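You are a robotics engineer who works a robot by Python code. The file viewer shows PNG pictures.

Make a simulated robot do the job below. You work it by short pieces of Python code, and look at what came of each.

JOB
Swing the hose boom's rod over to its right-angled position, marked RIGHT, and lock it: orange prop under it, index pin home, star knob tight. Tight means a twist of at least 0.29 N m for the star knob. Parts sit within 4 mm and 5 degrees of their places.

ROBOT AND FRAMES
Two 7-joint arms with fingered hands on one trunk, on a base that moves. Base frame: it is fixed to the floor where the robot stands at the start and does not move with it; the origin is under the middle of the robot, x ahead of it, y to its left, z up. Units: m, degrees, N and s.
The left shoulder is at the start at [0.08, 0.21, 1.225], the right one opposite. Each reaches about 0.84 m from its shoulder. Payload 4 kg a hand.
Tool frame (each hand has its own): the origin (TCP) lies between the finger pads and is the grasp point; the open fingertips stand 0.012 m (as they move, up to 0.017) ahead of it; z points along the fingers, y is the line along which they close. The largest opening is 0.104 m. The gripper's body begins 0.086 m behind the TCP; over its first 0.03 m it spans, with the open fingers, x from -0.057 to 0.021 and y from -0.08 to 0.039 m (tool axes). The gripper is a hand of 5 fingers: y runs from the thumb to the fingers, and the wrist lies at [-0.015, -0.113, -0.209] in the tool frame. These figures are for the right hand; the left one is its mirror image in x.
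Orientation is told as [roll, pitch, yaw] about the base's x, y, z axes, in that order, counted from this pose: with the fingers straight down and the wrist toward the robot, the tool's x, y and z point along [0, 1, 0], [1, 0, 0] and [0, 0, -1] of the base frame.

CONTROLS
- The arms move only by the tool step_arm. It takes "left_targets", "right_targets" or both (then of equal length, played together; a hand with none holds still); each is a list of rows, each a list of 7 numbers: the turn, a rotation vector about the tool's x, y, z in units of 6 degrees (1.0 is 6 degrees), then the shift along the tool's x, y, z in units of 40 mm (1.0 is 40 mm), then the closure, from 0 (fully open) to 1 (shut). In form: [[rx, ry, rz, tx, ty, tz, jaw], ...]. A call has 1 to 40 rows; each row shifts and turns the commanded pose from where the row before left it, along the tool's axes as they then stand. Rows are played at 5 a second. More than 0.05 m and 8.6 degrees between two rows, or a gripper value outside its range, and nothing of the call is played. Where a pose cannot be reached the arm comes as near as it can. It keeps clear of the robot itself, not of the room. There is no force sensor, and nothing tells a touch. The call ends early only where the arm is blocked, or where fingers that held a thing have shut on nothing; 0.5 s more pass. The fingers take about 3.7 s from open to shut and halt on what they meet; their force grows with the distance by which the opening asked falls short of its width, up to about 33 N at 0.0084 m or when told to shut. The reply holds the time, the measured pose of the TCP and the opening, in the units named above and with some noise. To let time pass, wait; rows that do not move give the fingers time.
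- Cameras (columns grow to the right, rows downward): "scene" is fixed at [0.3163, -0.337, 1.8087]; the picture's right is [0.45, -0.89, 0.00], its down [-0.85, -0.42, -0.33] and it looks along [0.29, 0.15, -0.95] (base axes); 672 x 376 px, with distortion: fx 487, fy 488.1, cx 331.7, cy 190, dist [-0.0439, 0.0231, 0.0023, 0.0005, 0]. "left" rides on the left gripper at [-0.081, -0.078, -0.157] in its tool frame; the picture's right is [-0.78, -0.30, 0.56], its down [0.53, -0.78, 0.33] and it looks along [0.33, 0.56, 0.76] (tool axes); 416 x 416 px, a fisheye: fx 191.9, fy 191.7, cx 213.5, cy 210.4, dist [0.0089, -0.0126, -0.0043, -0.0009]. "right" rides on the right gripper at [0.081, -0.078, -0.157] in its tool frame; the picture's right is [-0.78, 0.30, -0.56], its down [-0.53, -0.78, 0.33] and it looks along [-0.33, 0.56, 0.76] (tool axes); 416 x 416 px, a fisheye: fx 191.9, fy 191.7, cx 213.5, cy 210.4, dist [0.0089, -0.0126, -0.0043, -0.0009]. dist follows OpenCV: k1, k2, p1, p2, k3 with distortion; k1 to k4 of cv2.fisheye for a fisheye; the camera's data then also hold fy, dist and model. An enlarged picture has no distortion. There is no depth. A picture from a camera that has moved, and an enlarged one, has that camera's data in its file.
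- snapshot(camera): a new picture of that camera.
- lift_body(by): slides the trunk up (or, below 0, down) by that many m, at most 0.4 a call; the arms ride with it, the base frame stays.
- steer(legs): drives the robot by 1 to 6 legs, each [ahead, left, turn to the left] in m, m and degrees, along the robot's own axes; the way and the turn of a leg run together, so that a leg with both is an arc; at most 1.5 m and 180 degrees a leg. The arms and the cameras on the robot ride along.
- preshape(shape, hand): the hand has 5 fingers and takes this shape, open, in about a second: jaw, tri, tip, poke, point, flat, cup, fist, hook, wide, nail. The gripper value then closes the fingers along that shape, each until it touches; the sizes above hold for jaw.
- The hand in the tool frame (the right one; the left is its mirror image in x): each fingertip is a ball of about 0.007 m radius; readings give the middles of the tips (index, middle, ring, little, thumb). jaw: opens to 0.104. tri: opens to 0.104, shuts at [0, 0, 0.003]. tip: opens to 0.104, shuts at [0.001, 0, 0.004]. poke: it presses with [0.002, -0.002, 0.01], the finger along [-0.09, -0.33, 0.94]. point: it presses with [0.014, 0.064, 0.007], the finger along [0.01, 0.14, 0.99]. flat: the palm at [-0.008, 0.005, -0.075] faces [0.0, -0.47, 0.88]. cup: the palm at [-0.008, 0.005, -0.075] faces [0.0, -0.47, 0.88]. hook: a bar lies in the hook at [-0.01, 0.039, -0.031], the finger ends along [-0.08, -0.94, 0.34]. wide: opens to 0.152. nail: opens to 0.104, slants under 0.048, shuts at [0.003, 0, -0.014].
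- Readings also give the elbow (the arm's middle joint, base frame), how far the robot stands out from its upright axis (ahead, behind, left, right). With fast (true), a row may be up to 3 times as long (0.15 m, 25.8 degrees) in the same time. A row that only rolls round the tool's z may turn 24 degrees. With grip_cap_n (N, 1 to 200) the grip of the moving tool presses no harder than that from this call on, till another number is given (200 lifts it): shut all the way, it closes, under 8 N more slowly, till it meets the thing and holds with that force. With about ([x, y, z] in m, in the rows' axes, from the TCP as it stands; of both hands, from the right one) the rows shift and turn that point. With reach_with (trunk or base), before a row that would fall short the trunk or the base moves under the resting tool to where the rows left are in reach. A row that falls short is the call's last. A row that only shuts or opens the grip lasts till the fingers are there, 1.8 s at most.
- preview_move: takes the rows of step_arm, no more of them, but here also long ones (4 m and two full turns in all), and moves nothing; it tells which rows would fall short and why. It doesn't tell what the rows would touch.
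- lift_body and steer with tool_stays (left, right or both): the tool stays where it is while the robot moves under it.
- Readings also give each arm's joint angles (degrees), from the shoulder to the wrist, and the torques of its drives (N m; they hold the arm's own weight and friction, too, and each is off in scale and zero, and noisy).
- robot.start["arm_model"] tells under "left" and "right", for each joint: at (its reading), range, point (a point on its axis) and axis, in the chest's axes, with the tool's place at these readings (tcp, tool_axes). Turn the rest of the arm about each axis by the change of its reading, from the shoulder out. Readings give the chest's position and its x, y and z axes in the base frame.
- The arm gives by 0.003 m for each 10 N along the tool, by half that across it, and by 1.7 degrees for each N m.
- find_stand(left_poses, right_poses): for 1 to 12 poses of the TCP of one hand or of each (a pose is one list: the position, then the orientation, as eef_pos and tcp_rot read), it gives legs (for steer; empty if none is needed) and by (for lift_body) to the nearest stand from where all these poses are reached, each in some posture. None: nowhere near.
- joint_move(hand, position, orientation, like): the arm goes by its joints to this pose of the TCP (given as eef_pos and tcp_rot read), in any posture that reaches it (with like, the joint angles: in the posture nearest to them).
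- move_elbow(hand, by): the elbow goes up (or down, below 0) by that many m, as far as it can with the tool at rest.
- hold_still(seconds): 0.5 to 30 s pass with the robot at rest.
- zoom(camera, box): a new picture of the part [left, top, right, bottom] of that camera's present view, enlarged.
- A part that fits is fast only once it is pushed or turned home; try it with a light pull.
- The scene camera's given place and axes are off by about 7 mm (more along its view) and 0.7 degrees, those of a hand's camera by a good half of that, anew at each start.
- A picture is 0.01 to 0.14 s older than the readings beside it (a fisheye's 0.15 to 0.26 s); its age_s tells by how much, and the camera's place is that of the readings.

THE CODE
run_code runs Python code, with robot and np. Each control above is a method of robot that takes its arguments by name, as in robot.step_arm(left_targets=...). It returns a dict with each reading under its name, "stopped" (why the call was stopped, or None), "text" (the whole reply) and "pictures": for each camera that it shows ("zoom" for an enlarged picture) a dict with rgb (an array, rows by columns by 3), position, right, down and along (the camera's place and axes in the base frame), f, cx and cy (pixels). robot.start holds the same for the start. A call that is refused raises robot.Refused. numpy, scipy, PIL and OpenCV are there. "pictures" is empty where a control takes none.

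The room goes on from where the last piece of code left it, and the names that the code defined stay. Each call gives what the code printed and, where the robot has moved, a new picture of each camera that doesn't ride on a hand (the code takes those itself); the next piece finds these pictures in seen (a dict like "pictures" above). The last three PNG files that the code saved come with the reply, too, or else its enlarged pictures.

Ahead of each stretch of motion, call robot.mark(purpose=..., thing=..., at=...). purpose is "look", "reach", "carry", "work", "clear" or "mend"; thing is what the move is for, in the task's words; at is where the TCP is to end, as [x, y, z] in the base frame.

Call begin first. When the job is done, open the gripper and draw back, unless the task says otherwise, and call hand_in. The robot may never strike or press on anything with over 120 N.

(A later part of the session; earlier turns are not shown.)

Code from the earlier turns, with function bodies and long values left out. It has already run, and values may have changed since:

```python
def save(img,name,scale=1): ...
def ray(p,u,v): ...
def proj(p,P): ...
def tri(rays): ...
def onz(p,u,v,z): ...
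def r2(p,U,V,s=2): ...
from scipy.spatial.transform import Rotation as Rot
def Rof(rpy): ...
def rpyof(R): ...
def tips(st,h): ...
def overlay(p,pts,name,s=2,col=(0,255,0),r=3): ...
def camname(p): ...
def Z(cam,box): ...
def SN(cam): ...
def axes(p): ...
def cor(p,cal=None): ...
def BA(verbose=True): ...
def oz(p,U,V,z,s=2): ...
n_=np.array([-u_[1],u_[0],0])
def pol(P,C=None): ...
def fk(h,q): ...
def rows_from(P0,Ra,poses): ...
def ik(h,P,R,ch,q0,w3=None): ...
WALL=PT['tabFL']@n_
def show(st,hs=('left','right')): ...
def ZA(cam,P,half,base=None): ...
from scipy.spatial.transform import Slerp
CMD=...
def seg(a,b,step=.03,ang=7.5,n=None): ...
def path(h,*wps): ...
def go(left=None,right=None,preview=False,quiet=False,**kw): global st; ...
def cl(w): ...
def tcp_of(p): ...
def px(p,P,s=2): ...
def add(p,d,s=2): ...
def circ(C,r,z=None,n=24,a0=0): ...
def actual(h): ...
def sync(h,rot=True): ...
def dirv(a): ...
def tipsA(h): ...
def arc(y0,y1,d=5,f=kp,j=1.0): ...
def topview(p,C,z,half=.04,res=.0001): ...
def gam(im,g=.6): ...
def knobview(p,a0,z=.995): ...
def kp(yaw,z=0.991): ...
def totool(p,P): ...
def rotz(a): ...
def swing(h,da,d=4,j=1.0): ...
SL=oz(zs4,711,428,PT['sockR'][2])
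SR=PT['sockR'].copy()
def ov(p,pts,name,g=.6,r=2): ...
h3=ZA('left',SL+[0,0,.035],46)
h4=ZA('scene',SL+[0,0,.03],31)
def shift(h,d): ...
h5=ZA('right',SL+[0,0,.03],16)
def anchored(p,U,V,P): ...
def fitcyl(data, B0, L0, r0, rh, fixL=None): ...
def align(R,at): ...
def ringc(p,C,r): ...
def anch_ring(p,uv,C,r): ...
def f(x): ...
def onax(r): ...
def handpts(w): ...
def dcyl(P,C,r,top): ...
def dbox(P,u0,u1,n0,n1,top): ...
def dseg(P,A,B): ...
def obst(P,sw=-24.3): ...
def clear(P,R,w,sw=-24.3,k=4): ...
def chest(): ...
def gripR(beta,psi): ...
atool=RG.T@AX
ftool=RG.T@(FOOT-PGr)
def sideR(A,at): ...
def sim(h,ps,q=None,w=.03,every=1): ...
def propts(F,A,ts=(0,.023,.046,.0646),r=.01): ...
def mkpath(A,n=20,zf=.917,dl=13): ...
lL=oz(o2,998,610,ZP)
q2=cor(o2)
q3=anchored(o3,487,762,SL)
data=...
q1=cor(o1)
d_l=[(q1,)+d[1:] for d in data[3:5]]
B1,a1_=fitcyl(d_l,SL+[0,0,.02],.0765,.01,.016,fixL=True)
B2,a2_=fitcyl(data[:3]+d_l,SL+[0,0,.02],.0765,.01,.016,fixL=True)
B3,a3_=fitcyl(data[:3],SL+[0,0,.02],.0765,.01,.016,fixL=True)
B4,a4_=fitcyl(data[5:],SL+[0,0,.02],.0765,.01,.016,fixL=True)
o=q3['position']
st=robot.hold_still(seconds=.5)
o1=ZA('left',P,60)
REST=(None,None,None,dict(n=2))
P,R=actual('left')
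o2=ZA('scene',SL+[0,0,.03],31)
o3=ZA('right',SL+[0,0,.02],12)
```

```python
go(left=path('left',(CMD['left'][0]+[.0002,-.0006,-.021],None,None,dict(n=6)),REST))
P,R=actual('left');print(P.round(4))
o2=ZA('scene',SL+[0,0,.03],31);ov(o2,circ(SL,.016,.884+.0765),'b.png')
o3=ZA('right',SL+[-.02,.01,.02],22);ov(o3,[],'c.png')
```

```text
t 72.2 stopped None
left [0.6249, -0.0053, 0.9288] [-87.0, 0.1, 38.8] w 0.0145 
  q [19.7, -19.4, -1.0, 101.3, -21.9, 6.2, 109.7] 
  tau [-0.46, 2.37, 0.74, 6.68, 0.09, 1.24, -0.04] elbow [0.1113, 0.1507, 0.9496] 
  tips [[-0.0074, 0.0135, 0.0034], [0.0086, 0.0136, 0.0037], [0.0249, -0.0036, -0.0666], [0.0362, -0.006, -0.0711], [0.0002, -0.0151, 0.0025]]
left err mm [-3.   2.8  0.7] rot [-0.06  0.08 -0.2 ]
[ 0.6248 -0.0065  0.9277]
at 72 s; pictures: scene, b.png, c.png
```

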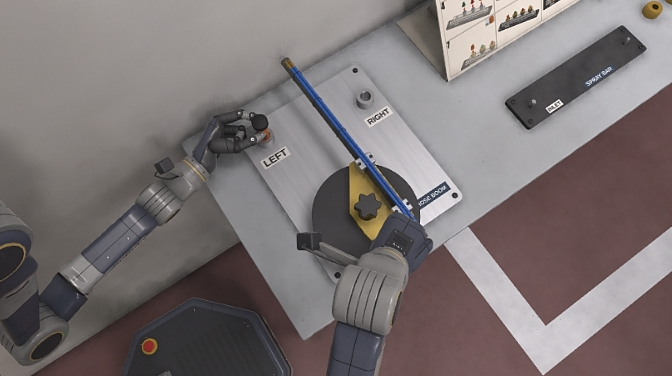

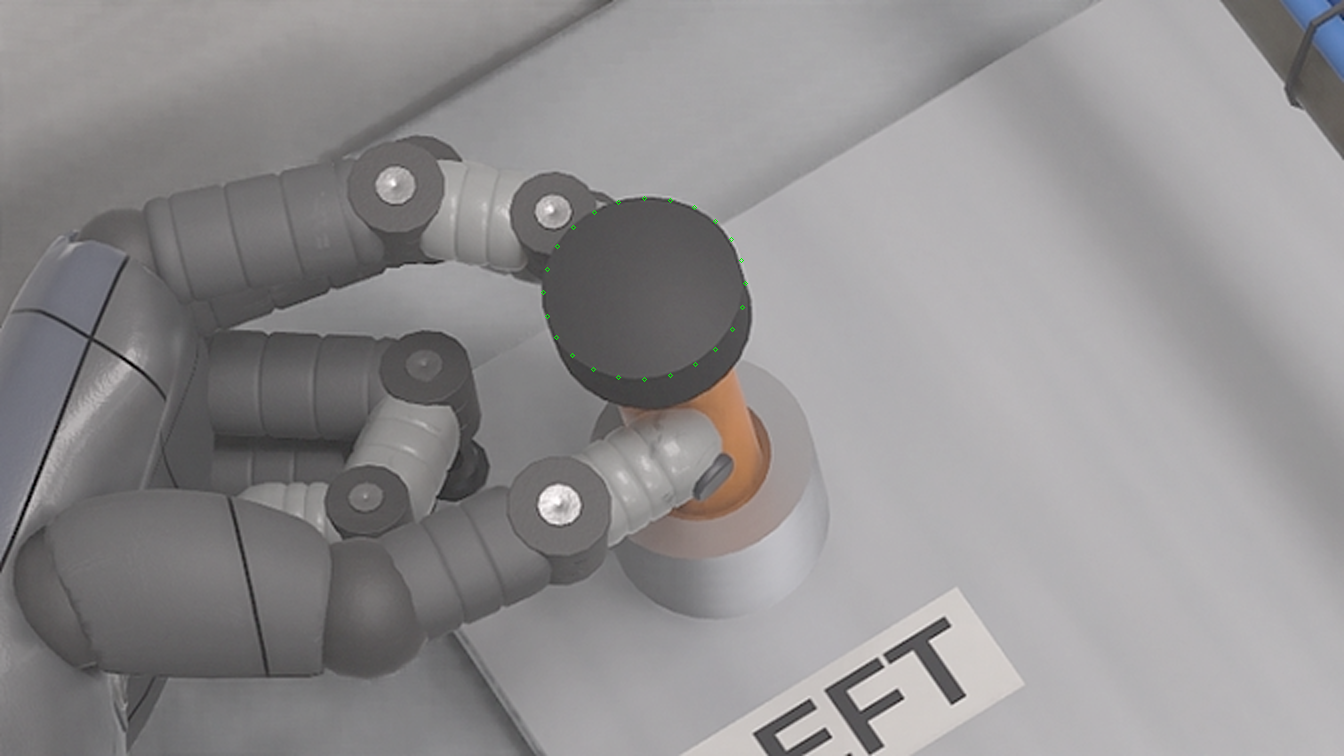

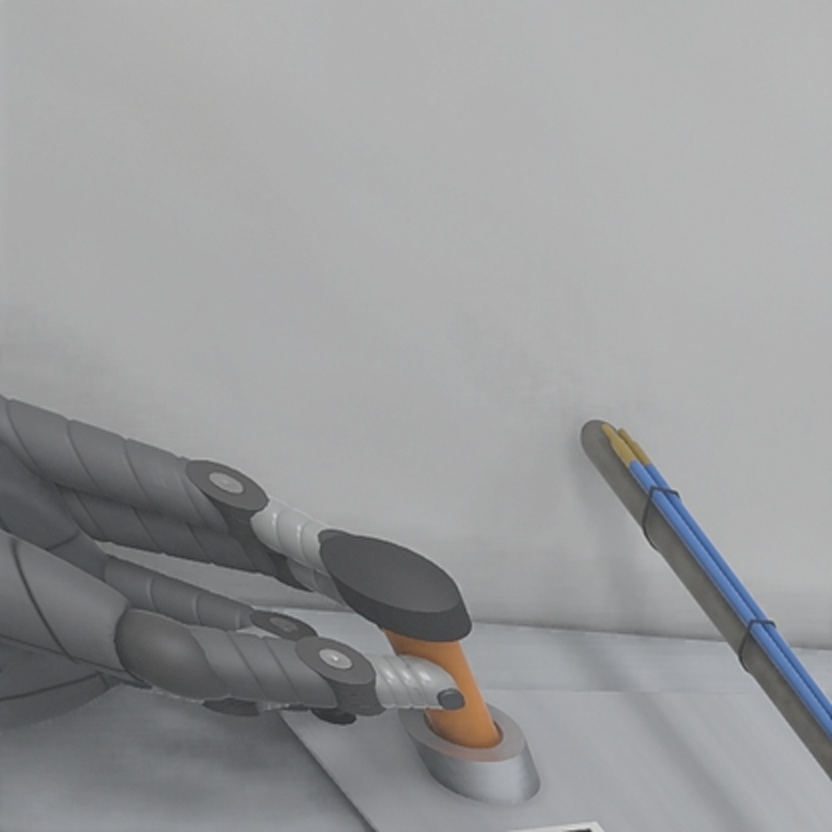

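```python
def grip(h,c,**kw):
    global st
    st=robot.step_arm(**{h+'_targets':[[0,0,0,0,0,0,float(c)]]},**kw);CMD[h][2]=float(c);show(st,[h]);return st[h+'_width']
grip('left',cl(.05))
o2=ZA('scene',SL+[0,0,.03],31);ov(o2,circ(SL,.016,.949),'b.png')
CMD['left'][0]=np.array([.6248,-.006,.9283])
RT=Rof([0,0,-15]);sl=Slerp([0,1],Rot.from_matrix([CMD['left'][1],RT]))
tg=np.array([.6265,-.0107,.9275]);P0=CMD['left'][0]
ps=[(P0+[0,0,.006],CMD['left'][1],cl(.05))]+[(P0+(tg-P0)*t+[0,0,.006*(1-t)+.008*np.sin(np.pi*t)],rotz(3*np.sin(np.pi*t))@sl(t).as_matrix(),cl(.05)) for t in np.linspace(0,1,15)[1:]]
ps+=[ps[-1]]*2
sim('left',ps,w=.05,every=2);go(left=ps,preview=True)
```

```text
t 73.9 stopped None
left [0.6247, -0.0055, 0.929] [-87.0, 0.1, 38.8] w 0.0499 
  q [19.6, -19.4, -1.0, 101.3, -21.9, 6.1, 109.8] 
  tau [-0.26, 2.74, 1.03, 6.37, 0.05, 1.24, -0.1] elbow [0.1113, 0.1507, 0.9496] 
  tips [[-0.0083, 0.0327, 0.0034], [0.0096, 0.0328, 0.0035], [0.0249, -0.007, -0.0574], [0.0374, -0.0073, -0.0618], [0.0009, -0.033, 0.0028]]
0 [ 0.625 -0.006  0.934] [ 21. -19.  -3. 102. -22.   5. 109.] 0.0 elb [0.11 0.15 0.95] 0.21 [(9, 'lit', 'plate'), (18, 'lit2', 'plate')]
2 [ 0.625 -0.007  0.937] [-16. -21.  27. 108. -15.  -8. 102.] 0.0 elb [0.14 0.21 0.95] 0.14 [(24, 'lit', 'plate'), (29, 'ftip', 'sL')]
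4 [ 0.625 -0.007  0.939] [-42. -25.  48. 113.  -4. -22.  89.] 0.0 elb [0.17 0.26 0.96] 0.09 [(22, 'litm', 'wall'), (29, 'ttip', 'sL')]
6 [ 0.626 -0.008  0.939] [-61. -31.  64. 116.   5. -36.  79.] 0.0 elb [0.21 0.29 0.97] 0.04 [(18, 'litm', 'wall'), (28, 'ttip', 'sL')]
8 [ 0.626 -0.009  0.938] [-78. -39.  76. 117.  13. -48.  73.] 0.0 elb [0.27 0.32 0.99] -0.01 [(18, 'litm', 'wall'), (27, 'ttip', 'sL')]
10 [ 0.626 -0.009  0.936] [-91. -49.  83. 115.  21. -59.  68.] 0.0 elb [0.33 0.33 1.03] -0.05 [(22, 'litm', 'wall'), (25, 'ttip', 'sL')]
12 [ 0.626 -0.01   0.932] [-101.  -58.   87.  112.   29.  -67.   62.] 0.0 elb [0.38 0.33 1.06] -0.08 [(24, 'ttip', 'sL'), (28, 'ftip', 'sL')]
14 [ 0.626 -0.011  0.928] [-107.  -60.   90.  109.   33.  -73.   51.] 7.9 elb [0.4  0.32 1.07] -0.08 [(22, 'ttip', 'sL'), (23, 'ftip', 'sL')]
16 [ 0.626 -0.011  0.928] [-107.  -60.   90.  109.   33.  -73.   51.] 7.9 elb [0.4  0.32 1.07] -0.08 [(22, 'ttip', 'sL'), (23, 'ftip', 'sL')]
PREVIEW every row is in reach
left fingertips at the last pose, as now bent (base frame): [[0.658, -0.028, 0.924], [0.661, -0.012, 0.924], [0.628, 0.014, 0.985], [0.631, 0.026, 0.99], [0.597, -0.002, 0.925]]
at 74 s; pictures: scene, b.png
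```

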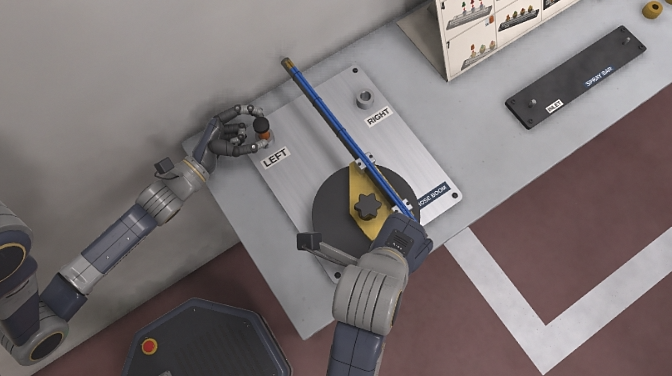

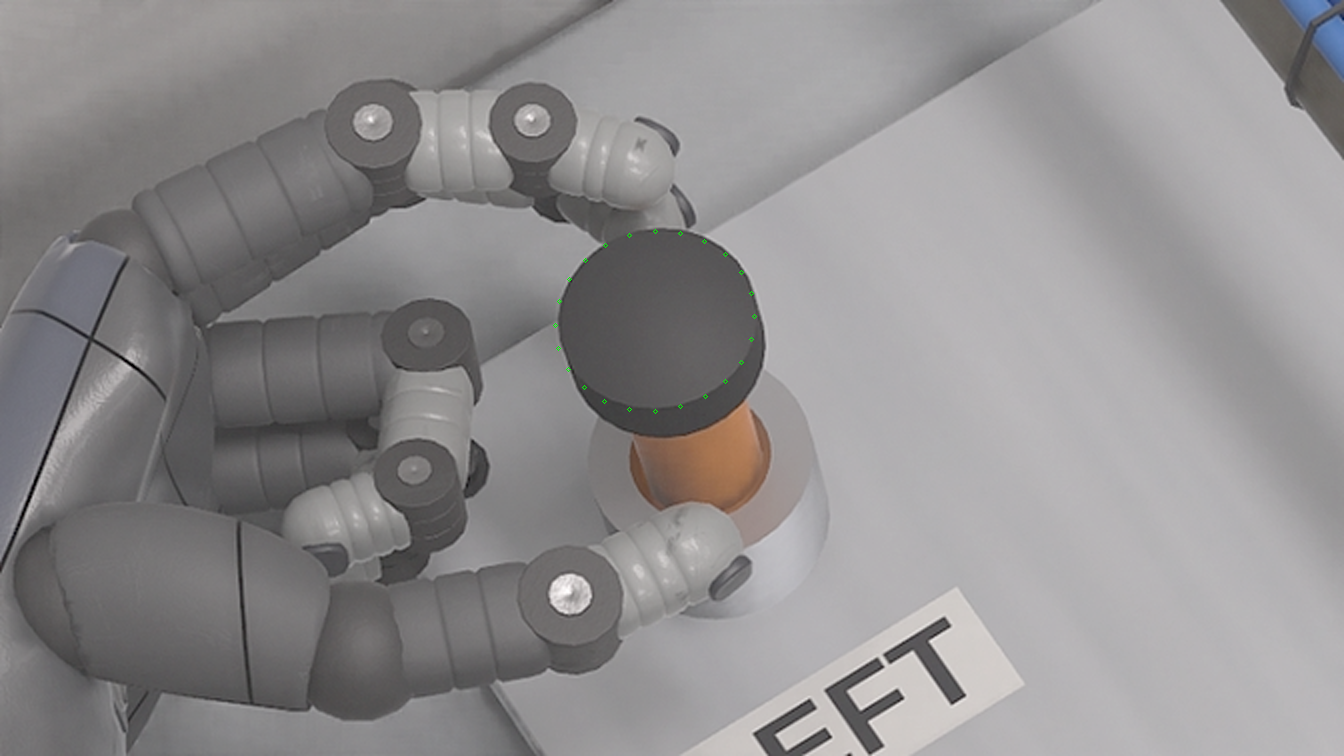

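```python
def jac(h,q,ch):
    p,r,pts,ax=fk(h,q);cp,cR=ch
    return cp+cR@p,cR@r,np.vstack([cR@np.cross(ax,p-pts).T,cR@ax.T]),cp+pts@cR.T
def mn(h,ps,q=None,lam=1e-4):
    q=np.array(st[h+'_joint angles'] if q is None else q,float);ch=chest();out=[];prev=jac(h,q,ch)[:2]+(0,)
    for b in ps:
        for P,R,_ in seg(prev,b,n=3):
            for it in range(2):
                p,r,J,pts=jac(h,q,ch);e=np.r_[P-p,Rot.from_matrix(R@r.T).as_rotvec()]
                q=q+np.degrees(J.T@np.linalg.solve(J@J.T+lam*np.eye(6),e))
        prev=b;out.append((q.copy(),WALL-pts[3]@n_))
    return out
def regrip(yf,dl,up,fw,n=14):
    RT=Rof([0,0,yf]);sl=Slerp([0,1],Rot.from_matrix([CMD['left'][1],RT]))
    return [(P0+[0,0,.006],CMD['left'][1],cl(.05))]+[(P0+(tg-P0)*t+[0,0,.006*(1-t)]+np.sin(np.pi*t)*(np.array([0,0,up])+fw*dirv(-70)),rotz(dl*np.sin(np.pi*t))@sl(t).as_matrix(),cl(.05)) for t in np.linspace(0,1,n+1)[1:]]
for yf in(-15,5,25):
  for dl in(0,10,20,30):
    ps=regrip(yf,dl,.008,0);o=mn('left',ps)
    print(yf,dl,'minwall',round(min(x[1] for x in o),2),o[4][0].round(0),o[-1][0].round(0),'j7max',round(max(x[0][6] for x in o)),min(clear(P,R,.05)[0] for P,R,_ in ps[2:]))
```

```text
-15 0 minwall -0.11 [-53. -32.  54. 112.  -9. -21. 102.] [-113.  -84.   75.  108.   44.  -61.   72.] j7max 112 (15, 'litm', 'wall')
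-15 10 minwall 0.13 [-23. -19.  31. 114. -13. -24.  89.] [-25.  27.  46. 108. -14. -89. -13.] j7max 109 (22, 'ttip', 'sL')
-15 20 minwall 0.15 [ 17. -16.  -6. 114. -28. -26.  93.] [ 16.  20.  -4. 108.  -1. -91.   3.] j7max 109 (22, 'ttip', 'sL')
-15 30 minwall 0.06 [ 57. -22. -42. 113. -44. -24.  96.] [ 55.  29. -53. 108.  13. -89.  22.] j7max 109 (22, 'ttip', 'sL')
5 0 minwall -0.01 [-40. -23.  46. 114.  -6. -27.  92.] [-122.  -45.  106.  106.   13.  -96.   59.] j7max 111 (22, 'litm', 'wall')
5 10 minwall 0.17 [ -2. -16.  12. 115. -18. -30.  91.] [ -4.  22.  12. 106. -21. -93.  20.] j7max 109 (22, 'ttip', 'sL')
5 20 minwall 0.12 [ 34. -16. -23. 115. -36. -32.  99.] [ 30.  24. -30. 106.  -9. -97.  33.] j7max 109 (22, 'ttip', 'sL')
5 30 minwall 0.21 [ 72. -28. -54. 113. -50. -26.  97.] [ 140.  -34. -120.  106.  -36.  -83.    2.] j7max 109 (22, 'ttip', 'sL')
25 0 minwall 0.15 [-20. -17.  29. 116.  -9. -33.  89.] [-22.  27.  27. 101. -40. -96.  35.] j7max 110 (22, 'ttip', 'sL')
25 10 minwall 0.16 [ 14. -14.  -5. 116. -26. -35.  97.] [  10.   25.  -12.  101.  -26. -103.   47.] j7max 109 (22, 'ttip', 'sL')
25 20 minwall 0.07 [ 48. -17. -39. 115. -43. -37. 104.] [  38.   34.  -50.  101.   -9. -108.   63.] j7max 109 (22, 'ttip', 'sL')
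25 30 minwall 0.21 [ 85. -38. -62. 112. -56. -24.  96.] [ 128.  -53. -102.  101.  -64.  -71.   16.] j7max 109 (22, 'ttip', 'sL')
at 74 s; pictures: none, as the robot has not moved
```

```python
best=min((abs(mn('left',regrip(-10,dl,.008,0))[-1][0][2]-18),dl) for dl in np.arange(10,17,1.));print(best)
ps=regrip(-10,best[1],.008,0);o=mn('left',ps)
robot.mark(purpose="mend",thing="orange prop",at=list(tg))
go(left=ps[:5]);print(o[4])
o2_=mn('left',ps[5:]);mw=min(x[1] for x in o2_);print(mw,o2_[-1])
if mw>.13 and not st['stopped'] and o2_[-1][0][1]>0:
    go(left=ps[5:]+[ps[-1]]*2)
P,R=actual('left');print(P.round(4))
h3=ZA('left',SL+[0,0,.035],46);ov(h3,circ(SL,.016,.949)+circ(SL,.019)+list(tipsA('left')),'a.png')
h4=ZA('scene',SL+[0,0,.03],31);ov(h4,circ(SL,.016,.949)+list(tipsA('left')),'b.png')
h5=ZA('right',SL+[0,0,.03],16);ov(h5,[],'c.png')
```

```text
(np.float64(1.69254565737997), np.float64(14.0))
t 75.4 stopped None
left [0.6269, -0.0089, 0.9381] [-62.8, -7.7, 36.7] w 0.0499 
  q [-8.6, -17.4, 17.8, 114.4, -21.0, -26.7, 93.9] 
  tau [-0.55, 2.72, 1.74, 6.39, -0.25, 1.1, -0.07] elbow [0.1383, 0.189, 0.9434] 
  tips [[-0.0083, 0.0327, 0.0034], [0.0096, 0.0328, 0.0035], [0.025, -0.0071, -0.0563], [0.0359, -0.008, -0.0611], [-0.0001, -0.0329, 0.0033]]
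left err mm [ 1.6 -1.6 -0.5] rot [-0.21  0.19 -0.21]
(array([ -1.51514745, -16.48892712,  11.87082558, 114.29914326,
       -19.54109463, -26.40721326,  90.01595686]), np.float64(0.17296581702677374))
0.15756151883580524 (array([ -9.06453117,  21.73696876,  23.57132   , 107.9528863 ,
       -11.4031876 , -90.53003298,   0.67839272]), np.float64(0.19930354021040703))
Traceback (most recent call last):
  File "code63", line 8, in <module>
    go(left=ps[5:]+[ps[-1]]*2)
    ~~^^^^^^^^^^^^^^^^^^^^^^^^
  File "code14", line 28, in go
    st=robot.step_arm(**args,**kw)
Refused: row 10 steps farther than a row can; nothing moved
at 75 s; pictures: scene
```

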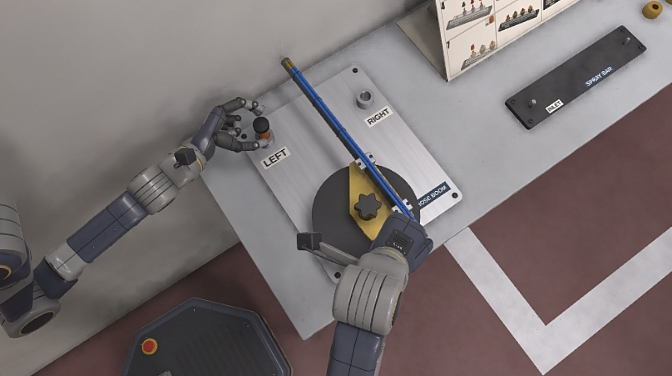

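```python
go(left=ps[5:-1]+seg(ps[-2],ps[-1],n=2)+[ps[-1]]*2)
P,R=actual('left');print(P.round(4))
h3=ZA('left',SL+[0,0,.035],46);ov(h3,circ(SL,.016,.949)+circ(SL,.019)+list(tipsA('left')),'a.png')
h4=ZA('scene',SL+[0,0,.03],31);ov(h4,circ(SL,.016,.949)+list(tipsA('left')),'b.png')
h5=ZA('right',SL+[0,0,.03],16);ov(h5,[],'c.png')
```

```text
t 78.4 stopped None
left [0.6273, -0.0132, 0.9289] [-0.3, -0.1, -10.1] w 0.0499 
  q [-9.0, 21.5, 24.0, 108.4, -10.8, -90.6, 0.3] 
  tau [0.22, 8.76, 0.47, 4.17, 0.11, 0.86, -0.03] elbow [0.2928, 0.0634, 0.9397] 
  tips [[-0.0083, 0.0327, 0.0034], [0.0096, 0.0328, 0.0035], [0.025, -0.0071, -0.0563], [0.0359, -0.008, -0.0611], [-0.0001, -0.0329, 0.0033]]
left err mm [ 0.8 -2.5  1.4] rot [-0.31 -0.05 -0.1 ]
[ 0.6273 -0.0137  0.9268]
at 78 s; pictures: scene, a.png, b.png, c.png
```

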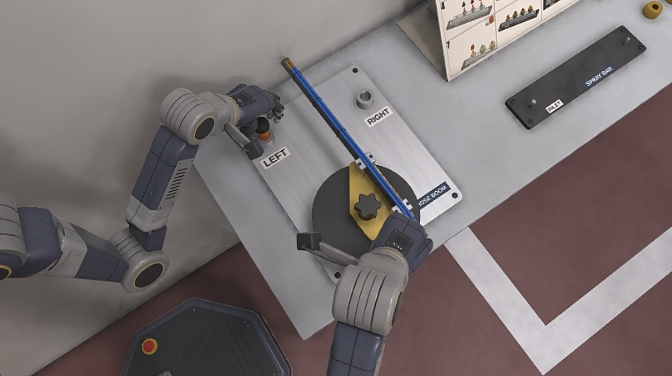

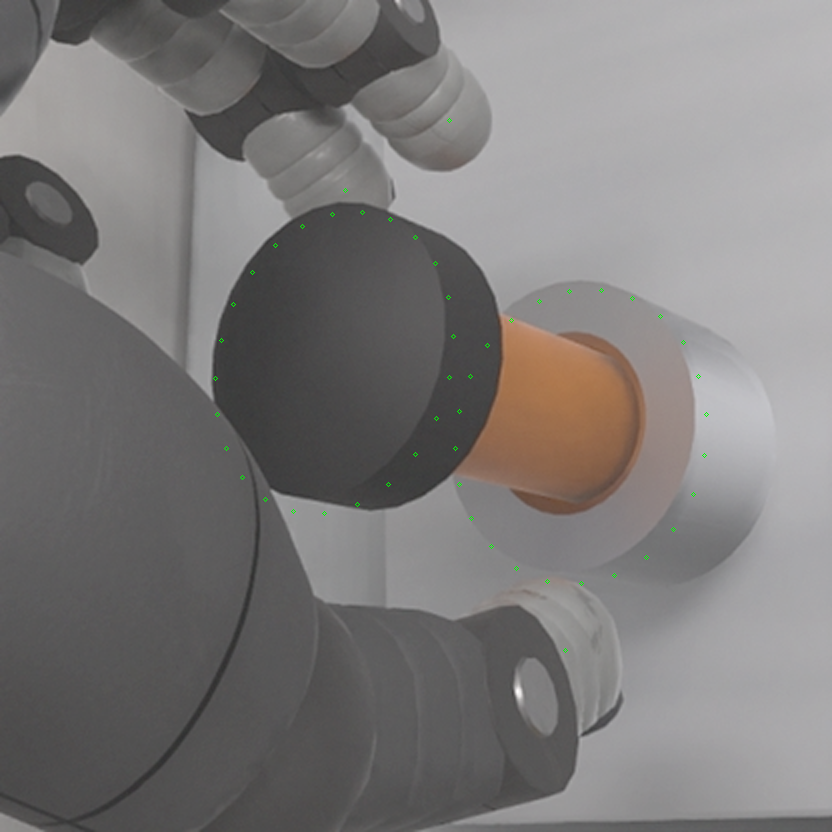

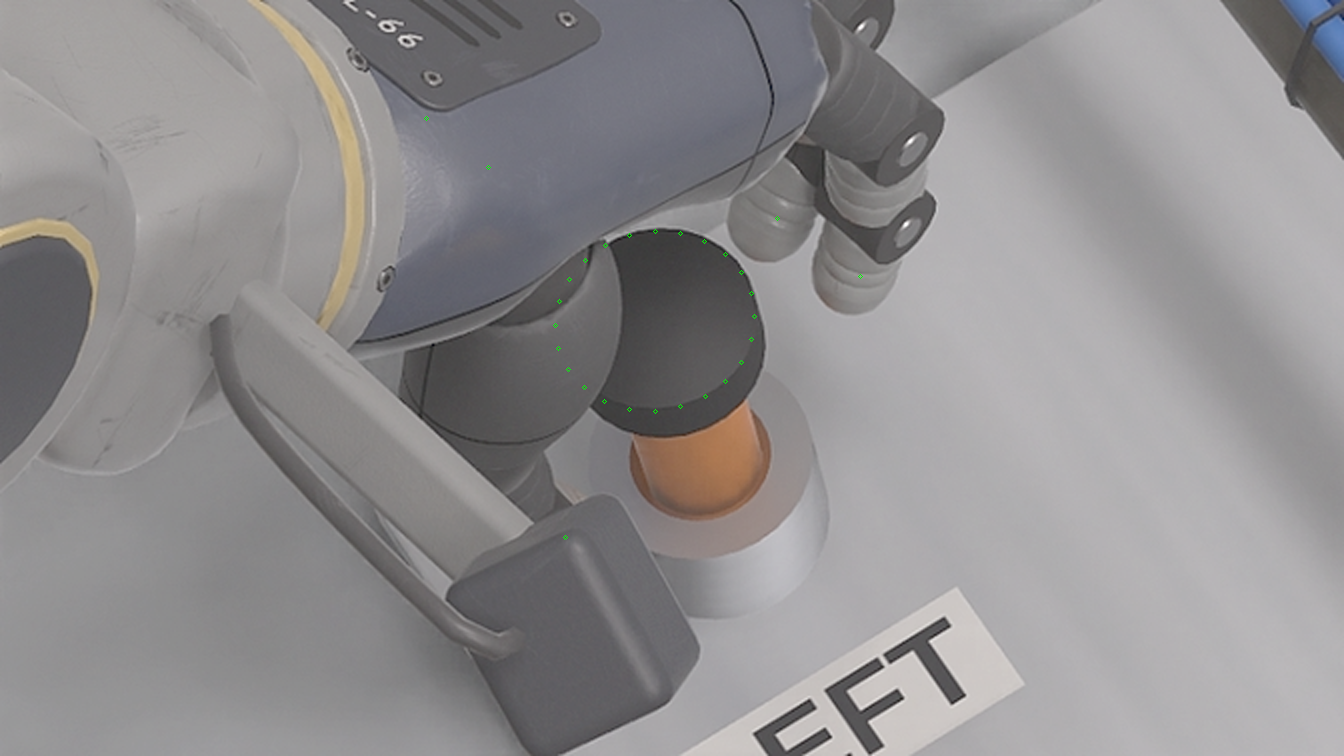

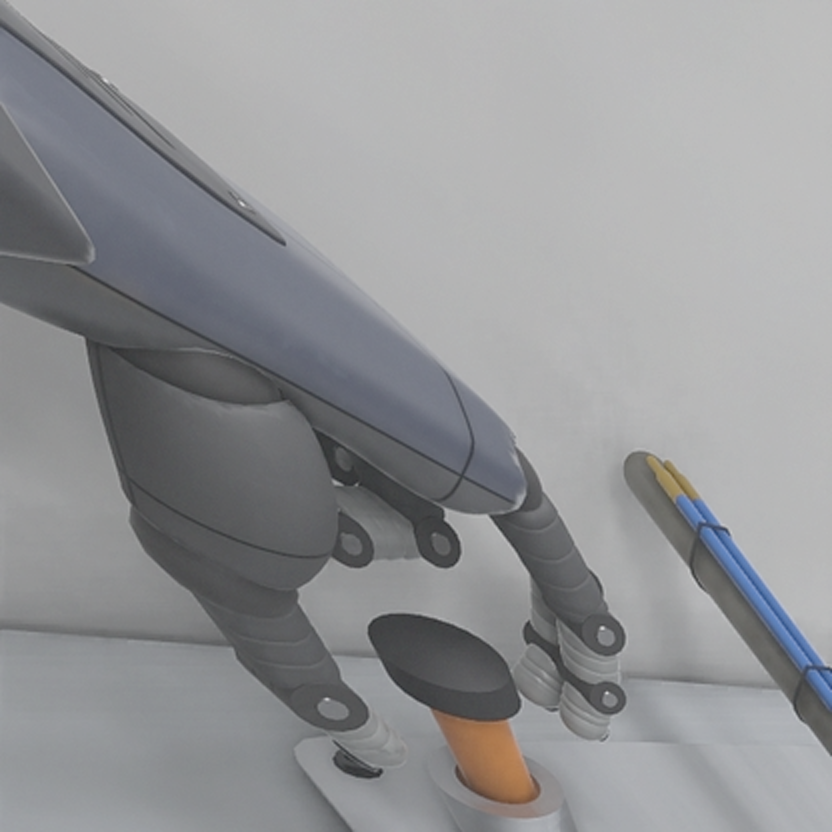

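```python
go(left=path('left',(shift('left',[.0022,-.0003,.0015]),None,cl(.034)),(None,None,1.0)),grip_cap_n=17)
PG=CMD['left'][0].copy();ZSEAT=actual('left')[0][2]
robot.mark(purpose="carry",thing="orange prop",at=[SR[0],SR[1],0.926])
if st['left_width']>.008:
    go(left=path('left',(PG+[0,0,.010],None,None,dict(n=3)),(PG+[0,0,.040],None,None,dict(n=6)),REST))
P,R=actual('left');print(P.round(4),rpyof(R).round(2),ZSEAT)
i1=ZA('left',SL+[0,0,.06],48);ov(i1,circ(SL,.019),'a.png')
i2=ZA('scene',SL+[0,0,.05],31);ov(i2,[],'b.png')
i3=ZA('right',SL+[0,0,.04],20);ov(i3,[],'c.png')
```

```text
t 80.7 stopped None
left [0.6274, -0.0103, 0.9254] [-0.3, -0.2, -10.1] w 0.0132 
  q [-8.8, 21.0, 24.2, 108.6, -10.4, -90.1, 0.1] 
  tau [-0.37, 7.76, -0.03, 4.71, 0.17, 0.61, -0.01] elbow [0.2924, 0.0623, 0.9365] 
  tips [[-0.0086, 0.0128, 0.0043], [0.0085, 0.0131, 0.0031], [0.0242, -0.0075, -0.0608], [0.0361, -0.0065, -0.0665], [-0.0003, -0.0139, 0.0029]]
left err mm [ 0.8 -1.8 -0.6] rot [-0.33 -0.14 -0.1 ]
t 83.2 stopped None
left [0.626, -0.0094, 0.9669] [-0.3, -0.1, -10.1] w 0.0127 
  q [-7.4, 27.5, 23.1, 110.5, -12.5, -98.0, -2.3] 
  tau [-0.32, 9.01, -0.04, 3.96, 0.14, 0.93, 0.0] elbow [0.3161, 0.0463, 0.9487] 
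  tips [[-0.008, 0.0116, 0.0037], [0.0085, 0.0131, 0.0031], [0.025, -0.0042, -0.0652], [0.0369, -0.0064, -0.0696], [-0.0002, -0.0133, 0.0019]]
left err mm [-0.6 -0.9  0.9] rot [-0.31 -0.05 -0.1 ]
[ 0.627  -0.0107  0.965 ] [ -0.21  -0.03 -10.  ] 0.9254914875973758
at 83 s; pictures: scene, a.png, b.png, c.png
```

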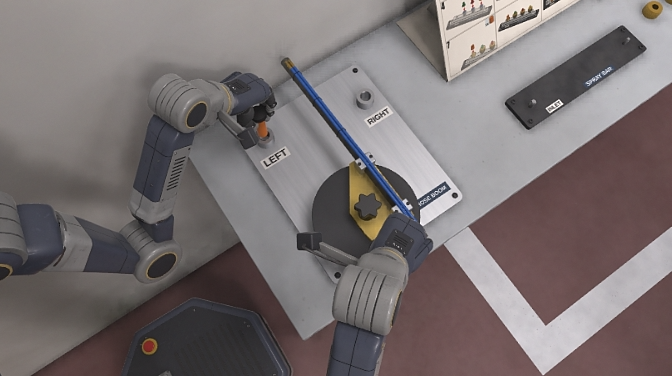

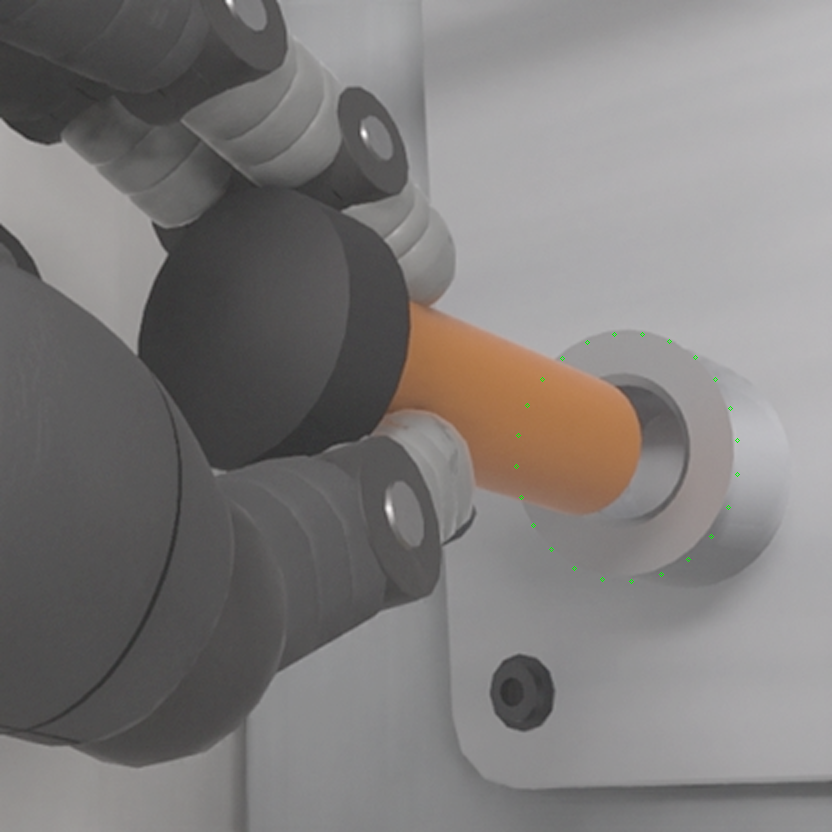

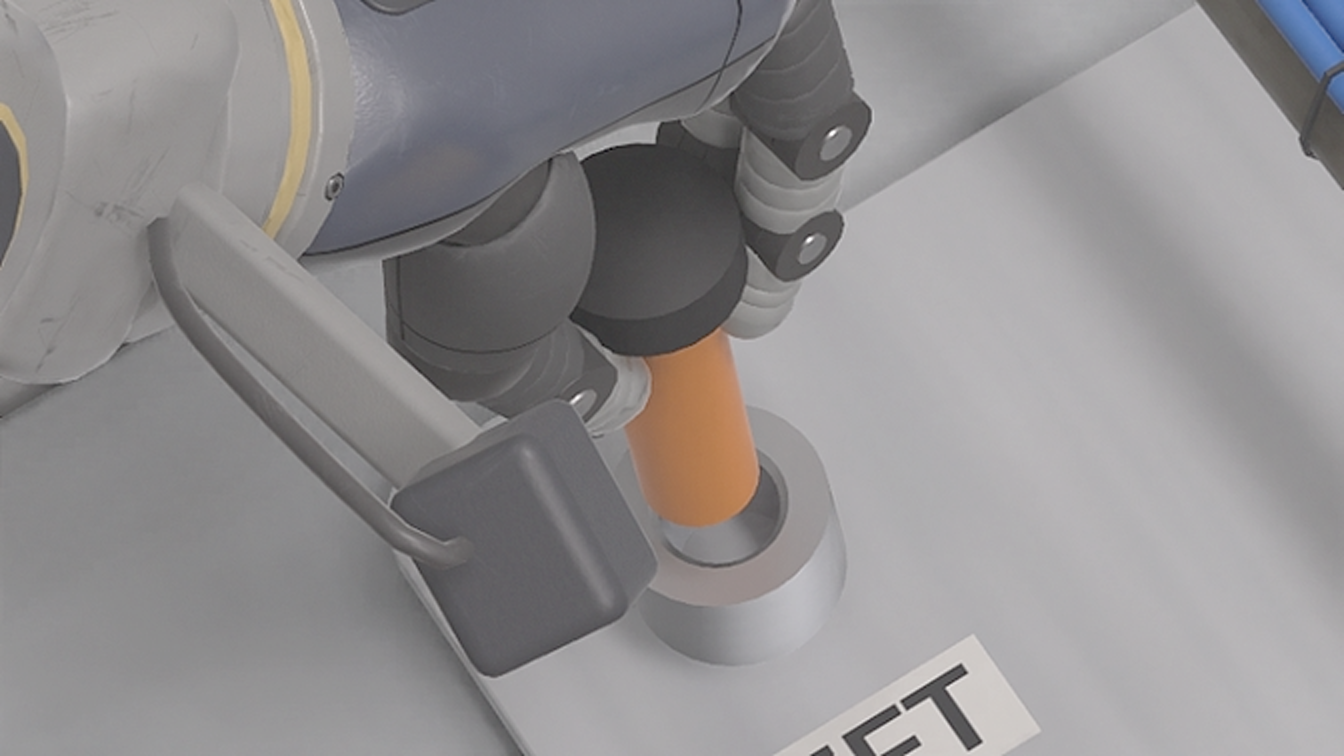

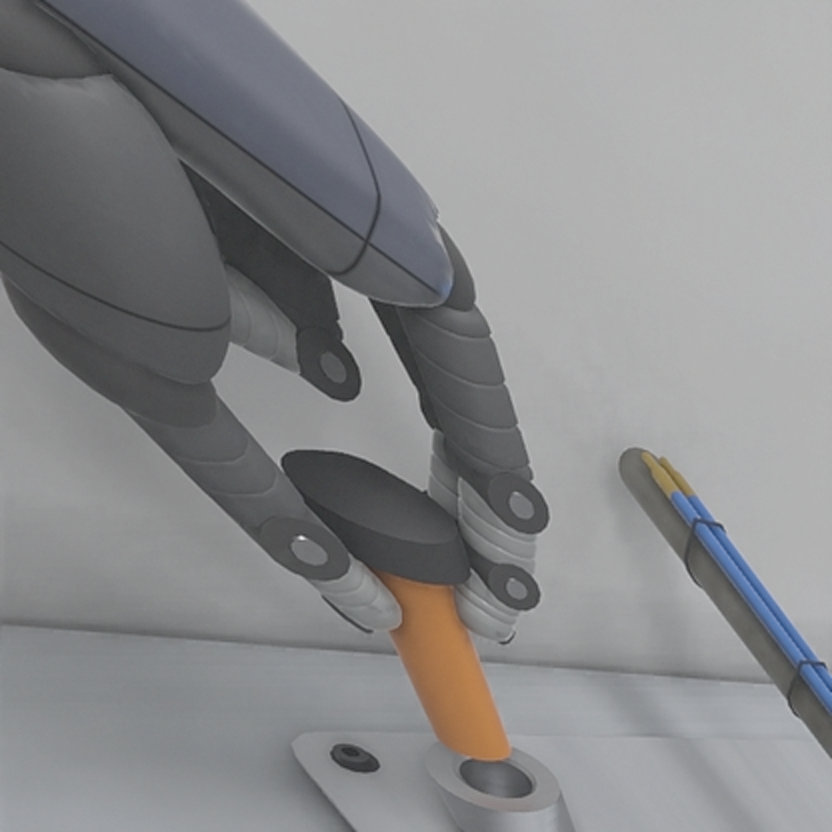

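```python
uv=px(i1,SL)+[-3,-4.5];q1=anchored(i1,*uv,SL);q2=cor(i2)
data=[(q1,'side',[(435,307),(520,344),(605,380),(478,488),(530,502),(565,512)]),(q1,'bot',[(630,403),(641,442),(628,485),(588,513)]),
(q1,'top',[(140,345),(170,250),(270,187),(333,215),(348,280),(333,355),(290,420)]),
(q2,'side',[(628,438),(639,485),(730,345),(758,468)]),(q2,'bot',[(657,514),(697,527),(742,511)]),(q2,'top',[(585,160),(645,143),(708,161),(741,231),(714,294),(645,320),(585,304)])]
B,a=fitcyl(data,SL+[0,0,.015],.0765,.01,.016)
T,R=tcp_of(i1);T=T+(q1['position']-cor(i1)['position']);print(T)
Bt=R.T@(B-T);at=R.T@a;print(Bt,at)
Rn=align(CMD['left'][1],at);print(rpyof(Rn))
tg=SR+[-.0005,.0015,.014]-Rn@Bt;print(tg)
CMD['left'][0]=T.copy()+[.0005,0,.0005]
Rm=Slerp([0,1],Rot.from_matrix([CMD['left'][1],Rn]))(.5).as_matrix()
go(left=path('left',([.632,-.016,.997],None,None,dict(n=1)),([.648,-.03,1.03],Rm,None,dict(n=1)),([.68,-.056,1.056],Rn,None,dict(n=2)),([.752,-.115,1.056],None,None,dict(n=3)),([.785,-.141,1.032],None,None,dict(n=2)),(tg+[-.002,.002,.028],None,None,dict(n=2)),(tg,None,None,dict(n=3)),REST))
P,R=actual('left');print(P.round(4),rpyof(R).round(2))
j1=ZA('left',SR+[0,0,.06],48);ov(j1,circ(SR,.019),'a.png')
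j2=ZA('scene',SR+[0,0,.04],31);ov(j2,circ(SR,.019),'b.png')
j3=ZA('right',SR+[0,0,.035],24);ov(j3,circ(SR,.019),'c.png')
```

```text
B [ 0.6243 -0.011   0.9121] tilt [5.  1.7] L,r [0.0748 0.01  ] rms 0.27 max 0.79
[ 0.62619724 -0.01060349  0.96475658]
[-0.00050661 -0.0018122   0.05265185] [ 0.04027599  0.08086102 -0.99591131]
[  2.31585629  -4.63805913 -10.09379756]
[ 0.79998518 -0.15527939  0.96355694]
t 86.5 stopped None
left [0.8002, -0.155, 0.9642] [2.1, -4.6, -10.2] w 0.0128 
  q [-5.7, 56.5, 15.1, 55.5, -24.1, -70.1, 12.1] 
  tau [-0.07, 15.57, -0.2, 5.64, -0.11, 0.96, -0.02] elbow [0.4164, -0.0228, 1.0429] 
  tips [[-0.008, 0.0116, 0.0037], [0.0098, 0.012, 0.0042], [0.025, -0.0042, -0.0652], [0.0369, -0.0064, -0.0696], [0.0008, -0.0147, 0.0011]]
left err mm [0.2 0.3 0.6] rot [-0.21  0.08 -0.12]
[ 0.8003 -0.1567  0.9648] [  2.07  -4.51 -10.15]
at 87 s; pictures: scene, a.png, b.png, c.png
```

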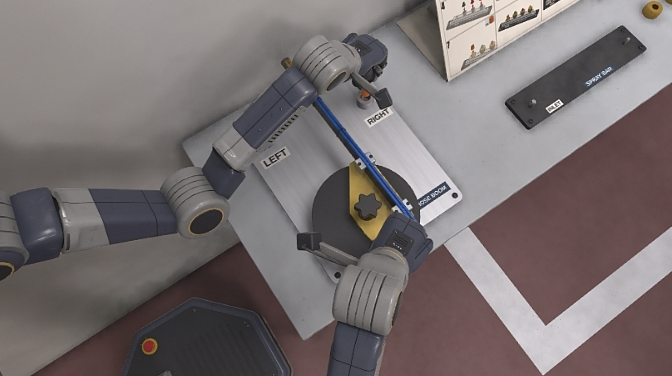

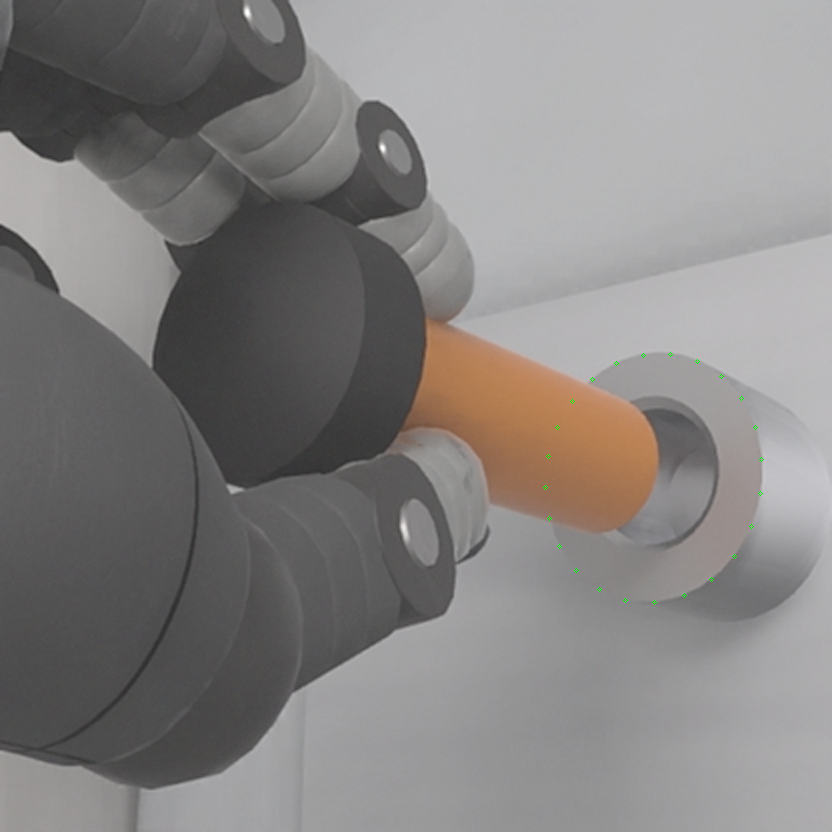

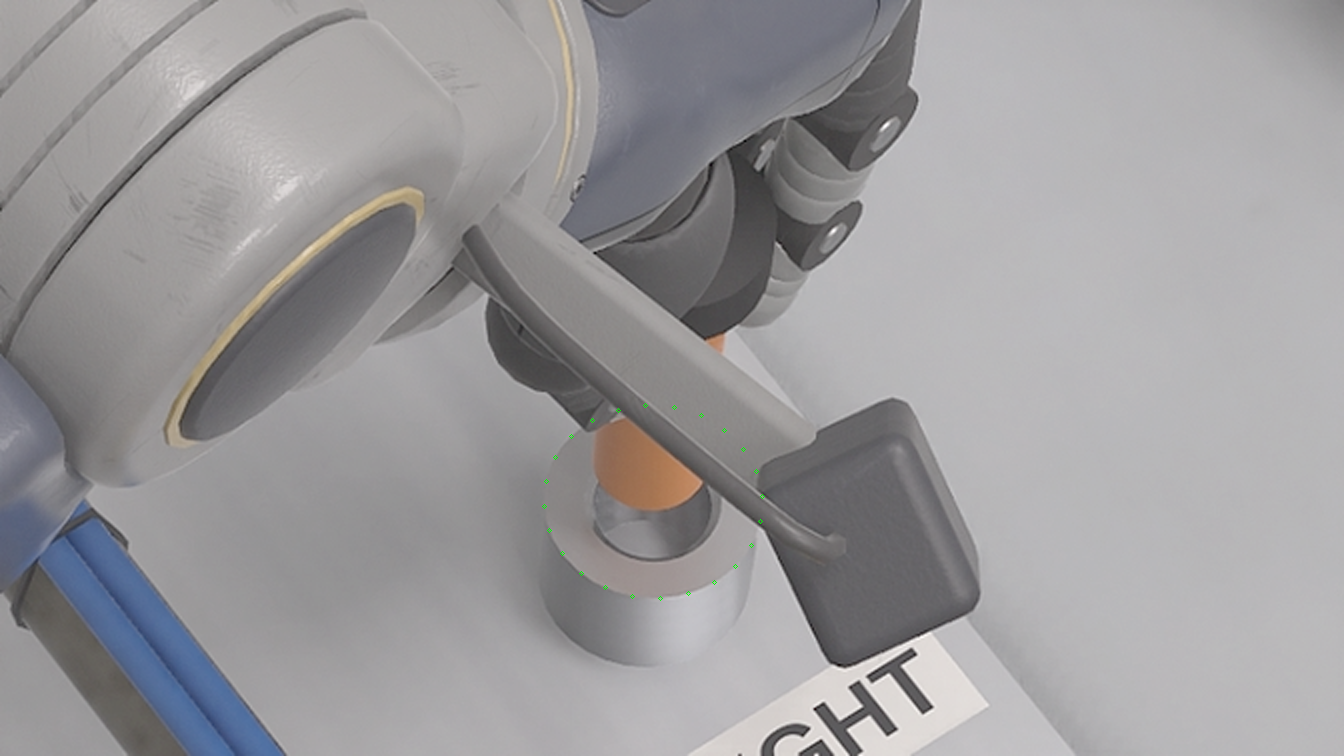

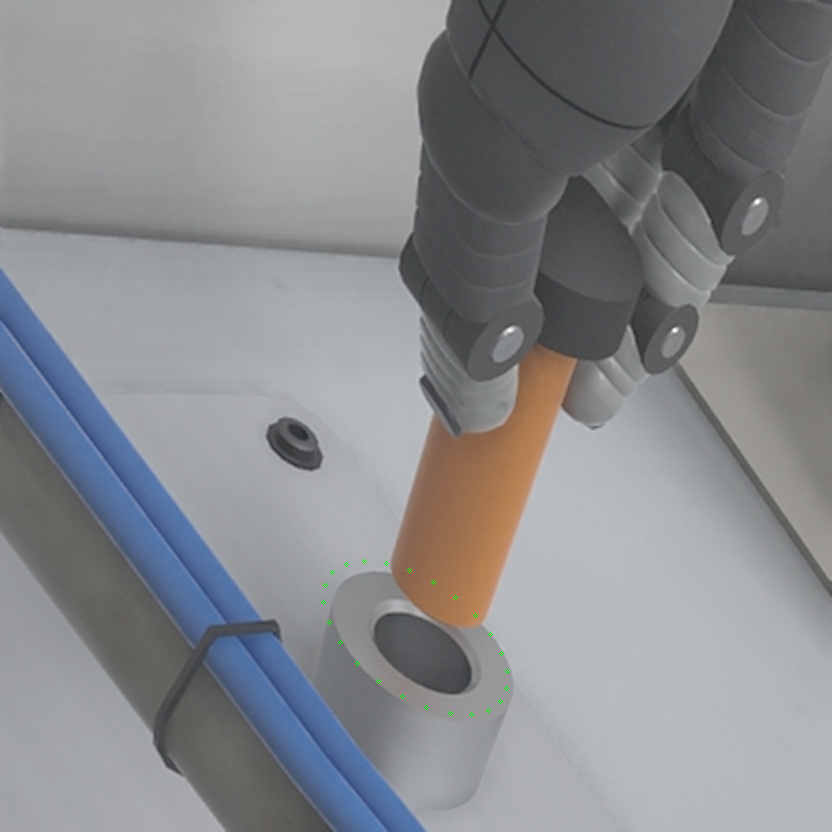

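```python
q1=anchored(j1,*(px(j1,SR)+[0,-1.5]),SR);q3=anch_ring(j3,(422.5,645.5),SR,.019);q2=cor(j2)
data=[(q1,'side',[(450,324),(540,362),(625,399),(492,504),(540,518),(585,530)]),(q1,'bot',[(648,421),(658,460),(645,503),(607,532)]),
(q1,'top',[(154,360),(184,265),(285,203),(349,232),(365,296),(350,371),(306,437)]),
(q3,'side',[(430,428),(394,555),(562,405),(489,610)]),(q3,'bot',[(404,595),(434,620),(466,627)]),
(q2,'side',[(596,435),(725,340)]),(q2,'bot',[(598,480),(620,503),(652,511),(690,496)])]
B,a=fitcyl(data,SR+[0,0,.015],.076,.01,.016);print((B-SR)*1000)
T,R=tcp_of(j1);T=T+(q1['position']-cor(j1)['position']);print((T+R@Bt-SR)*1000)
```

```text
B [ 0.802  -0.1549  0.9117] tilt [0.  0.1] L,r [0.0758 0.0099] rms 0.25 max 0.69
[-1.17302666  0.71532252 14.7233438 ]
[-0.49017118  0.03556801 15.23052942]
at 87 s; pictures: none, as the robot has not moved
```

```python
P=CMD['left'][0]
go(left=path('left',(P+[.001,-.0009,-.010],None,None,dict(n=2)),(P+[.001,-.0012,-.023],None,None,dict(n=4)),REST))
P,R=actual('left');print(P.round(4),rpyof(R).round(2))
j1=ZA('left',SR+[0,0,.045],48);ov(j1,[],'a.png',g=.7)
j3=ZA('right',SR+[0,0,.035],24);ov(j3,[],'c.png',g=.7)
```

```text
t 88.2 stopped None
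left [0.8022, -0.1558, 0.9426] [2.1, -4.6, -10.2] w 0.0129 
  q [-5.6, 54.8, 15.1, 53.8, -24.1, -66.9, 13.2] 
  tau [-0.4, 15.87, -0.44, 5.47, -0.16, 0.93, -0.01] elbow [0.411, -0.0148, 1.0373] 
  tips [[-0.008, 0.0116, 0.0037], [0.0098, 0.012, 0.0042], [0.025, -0.0042, -0.0652], [0.0369, -0.0064, -0.0696], [0.0008, -0.0147, 0.0011]]
left err mm [1.2 0.7 2. ] rot [-0.21  0.08 -0.12]
[ 0.8022 -0.1582  0.9421] [  2.07  -4.66 -10.18]
at 88 s; pictures: scene, a.png, c.png
```

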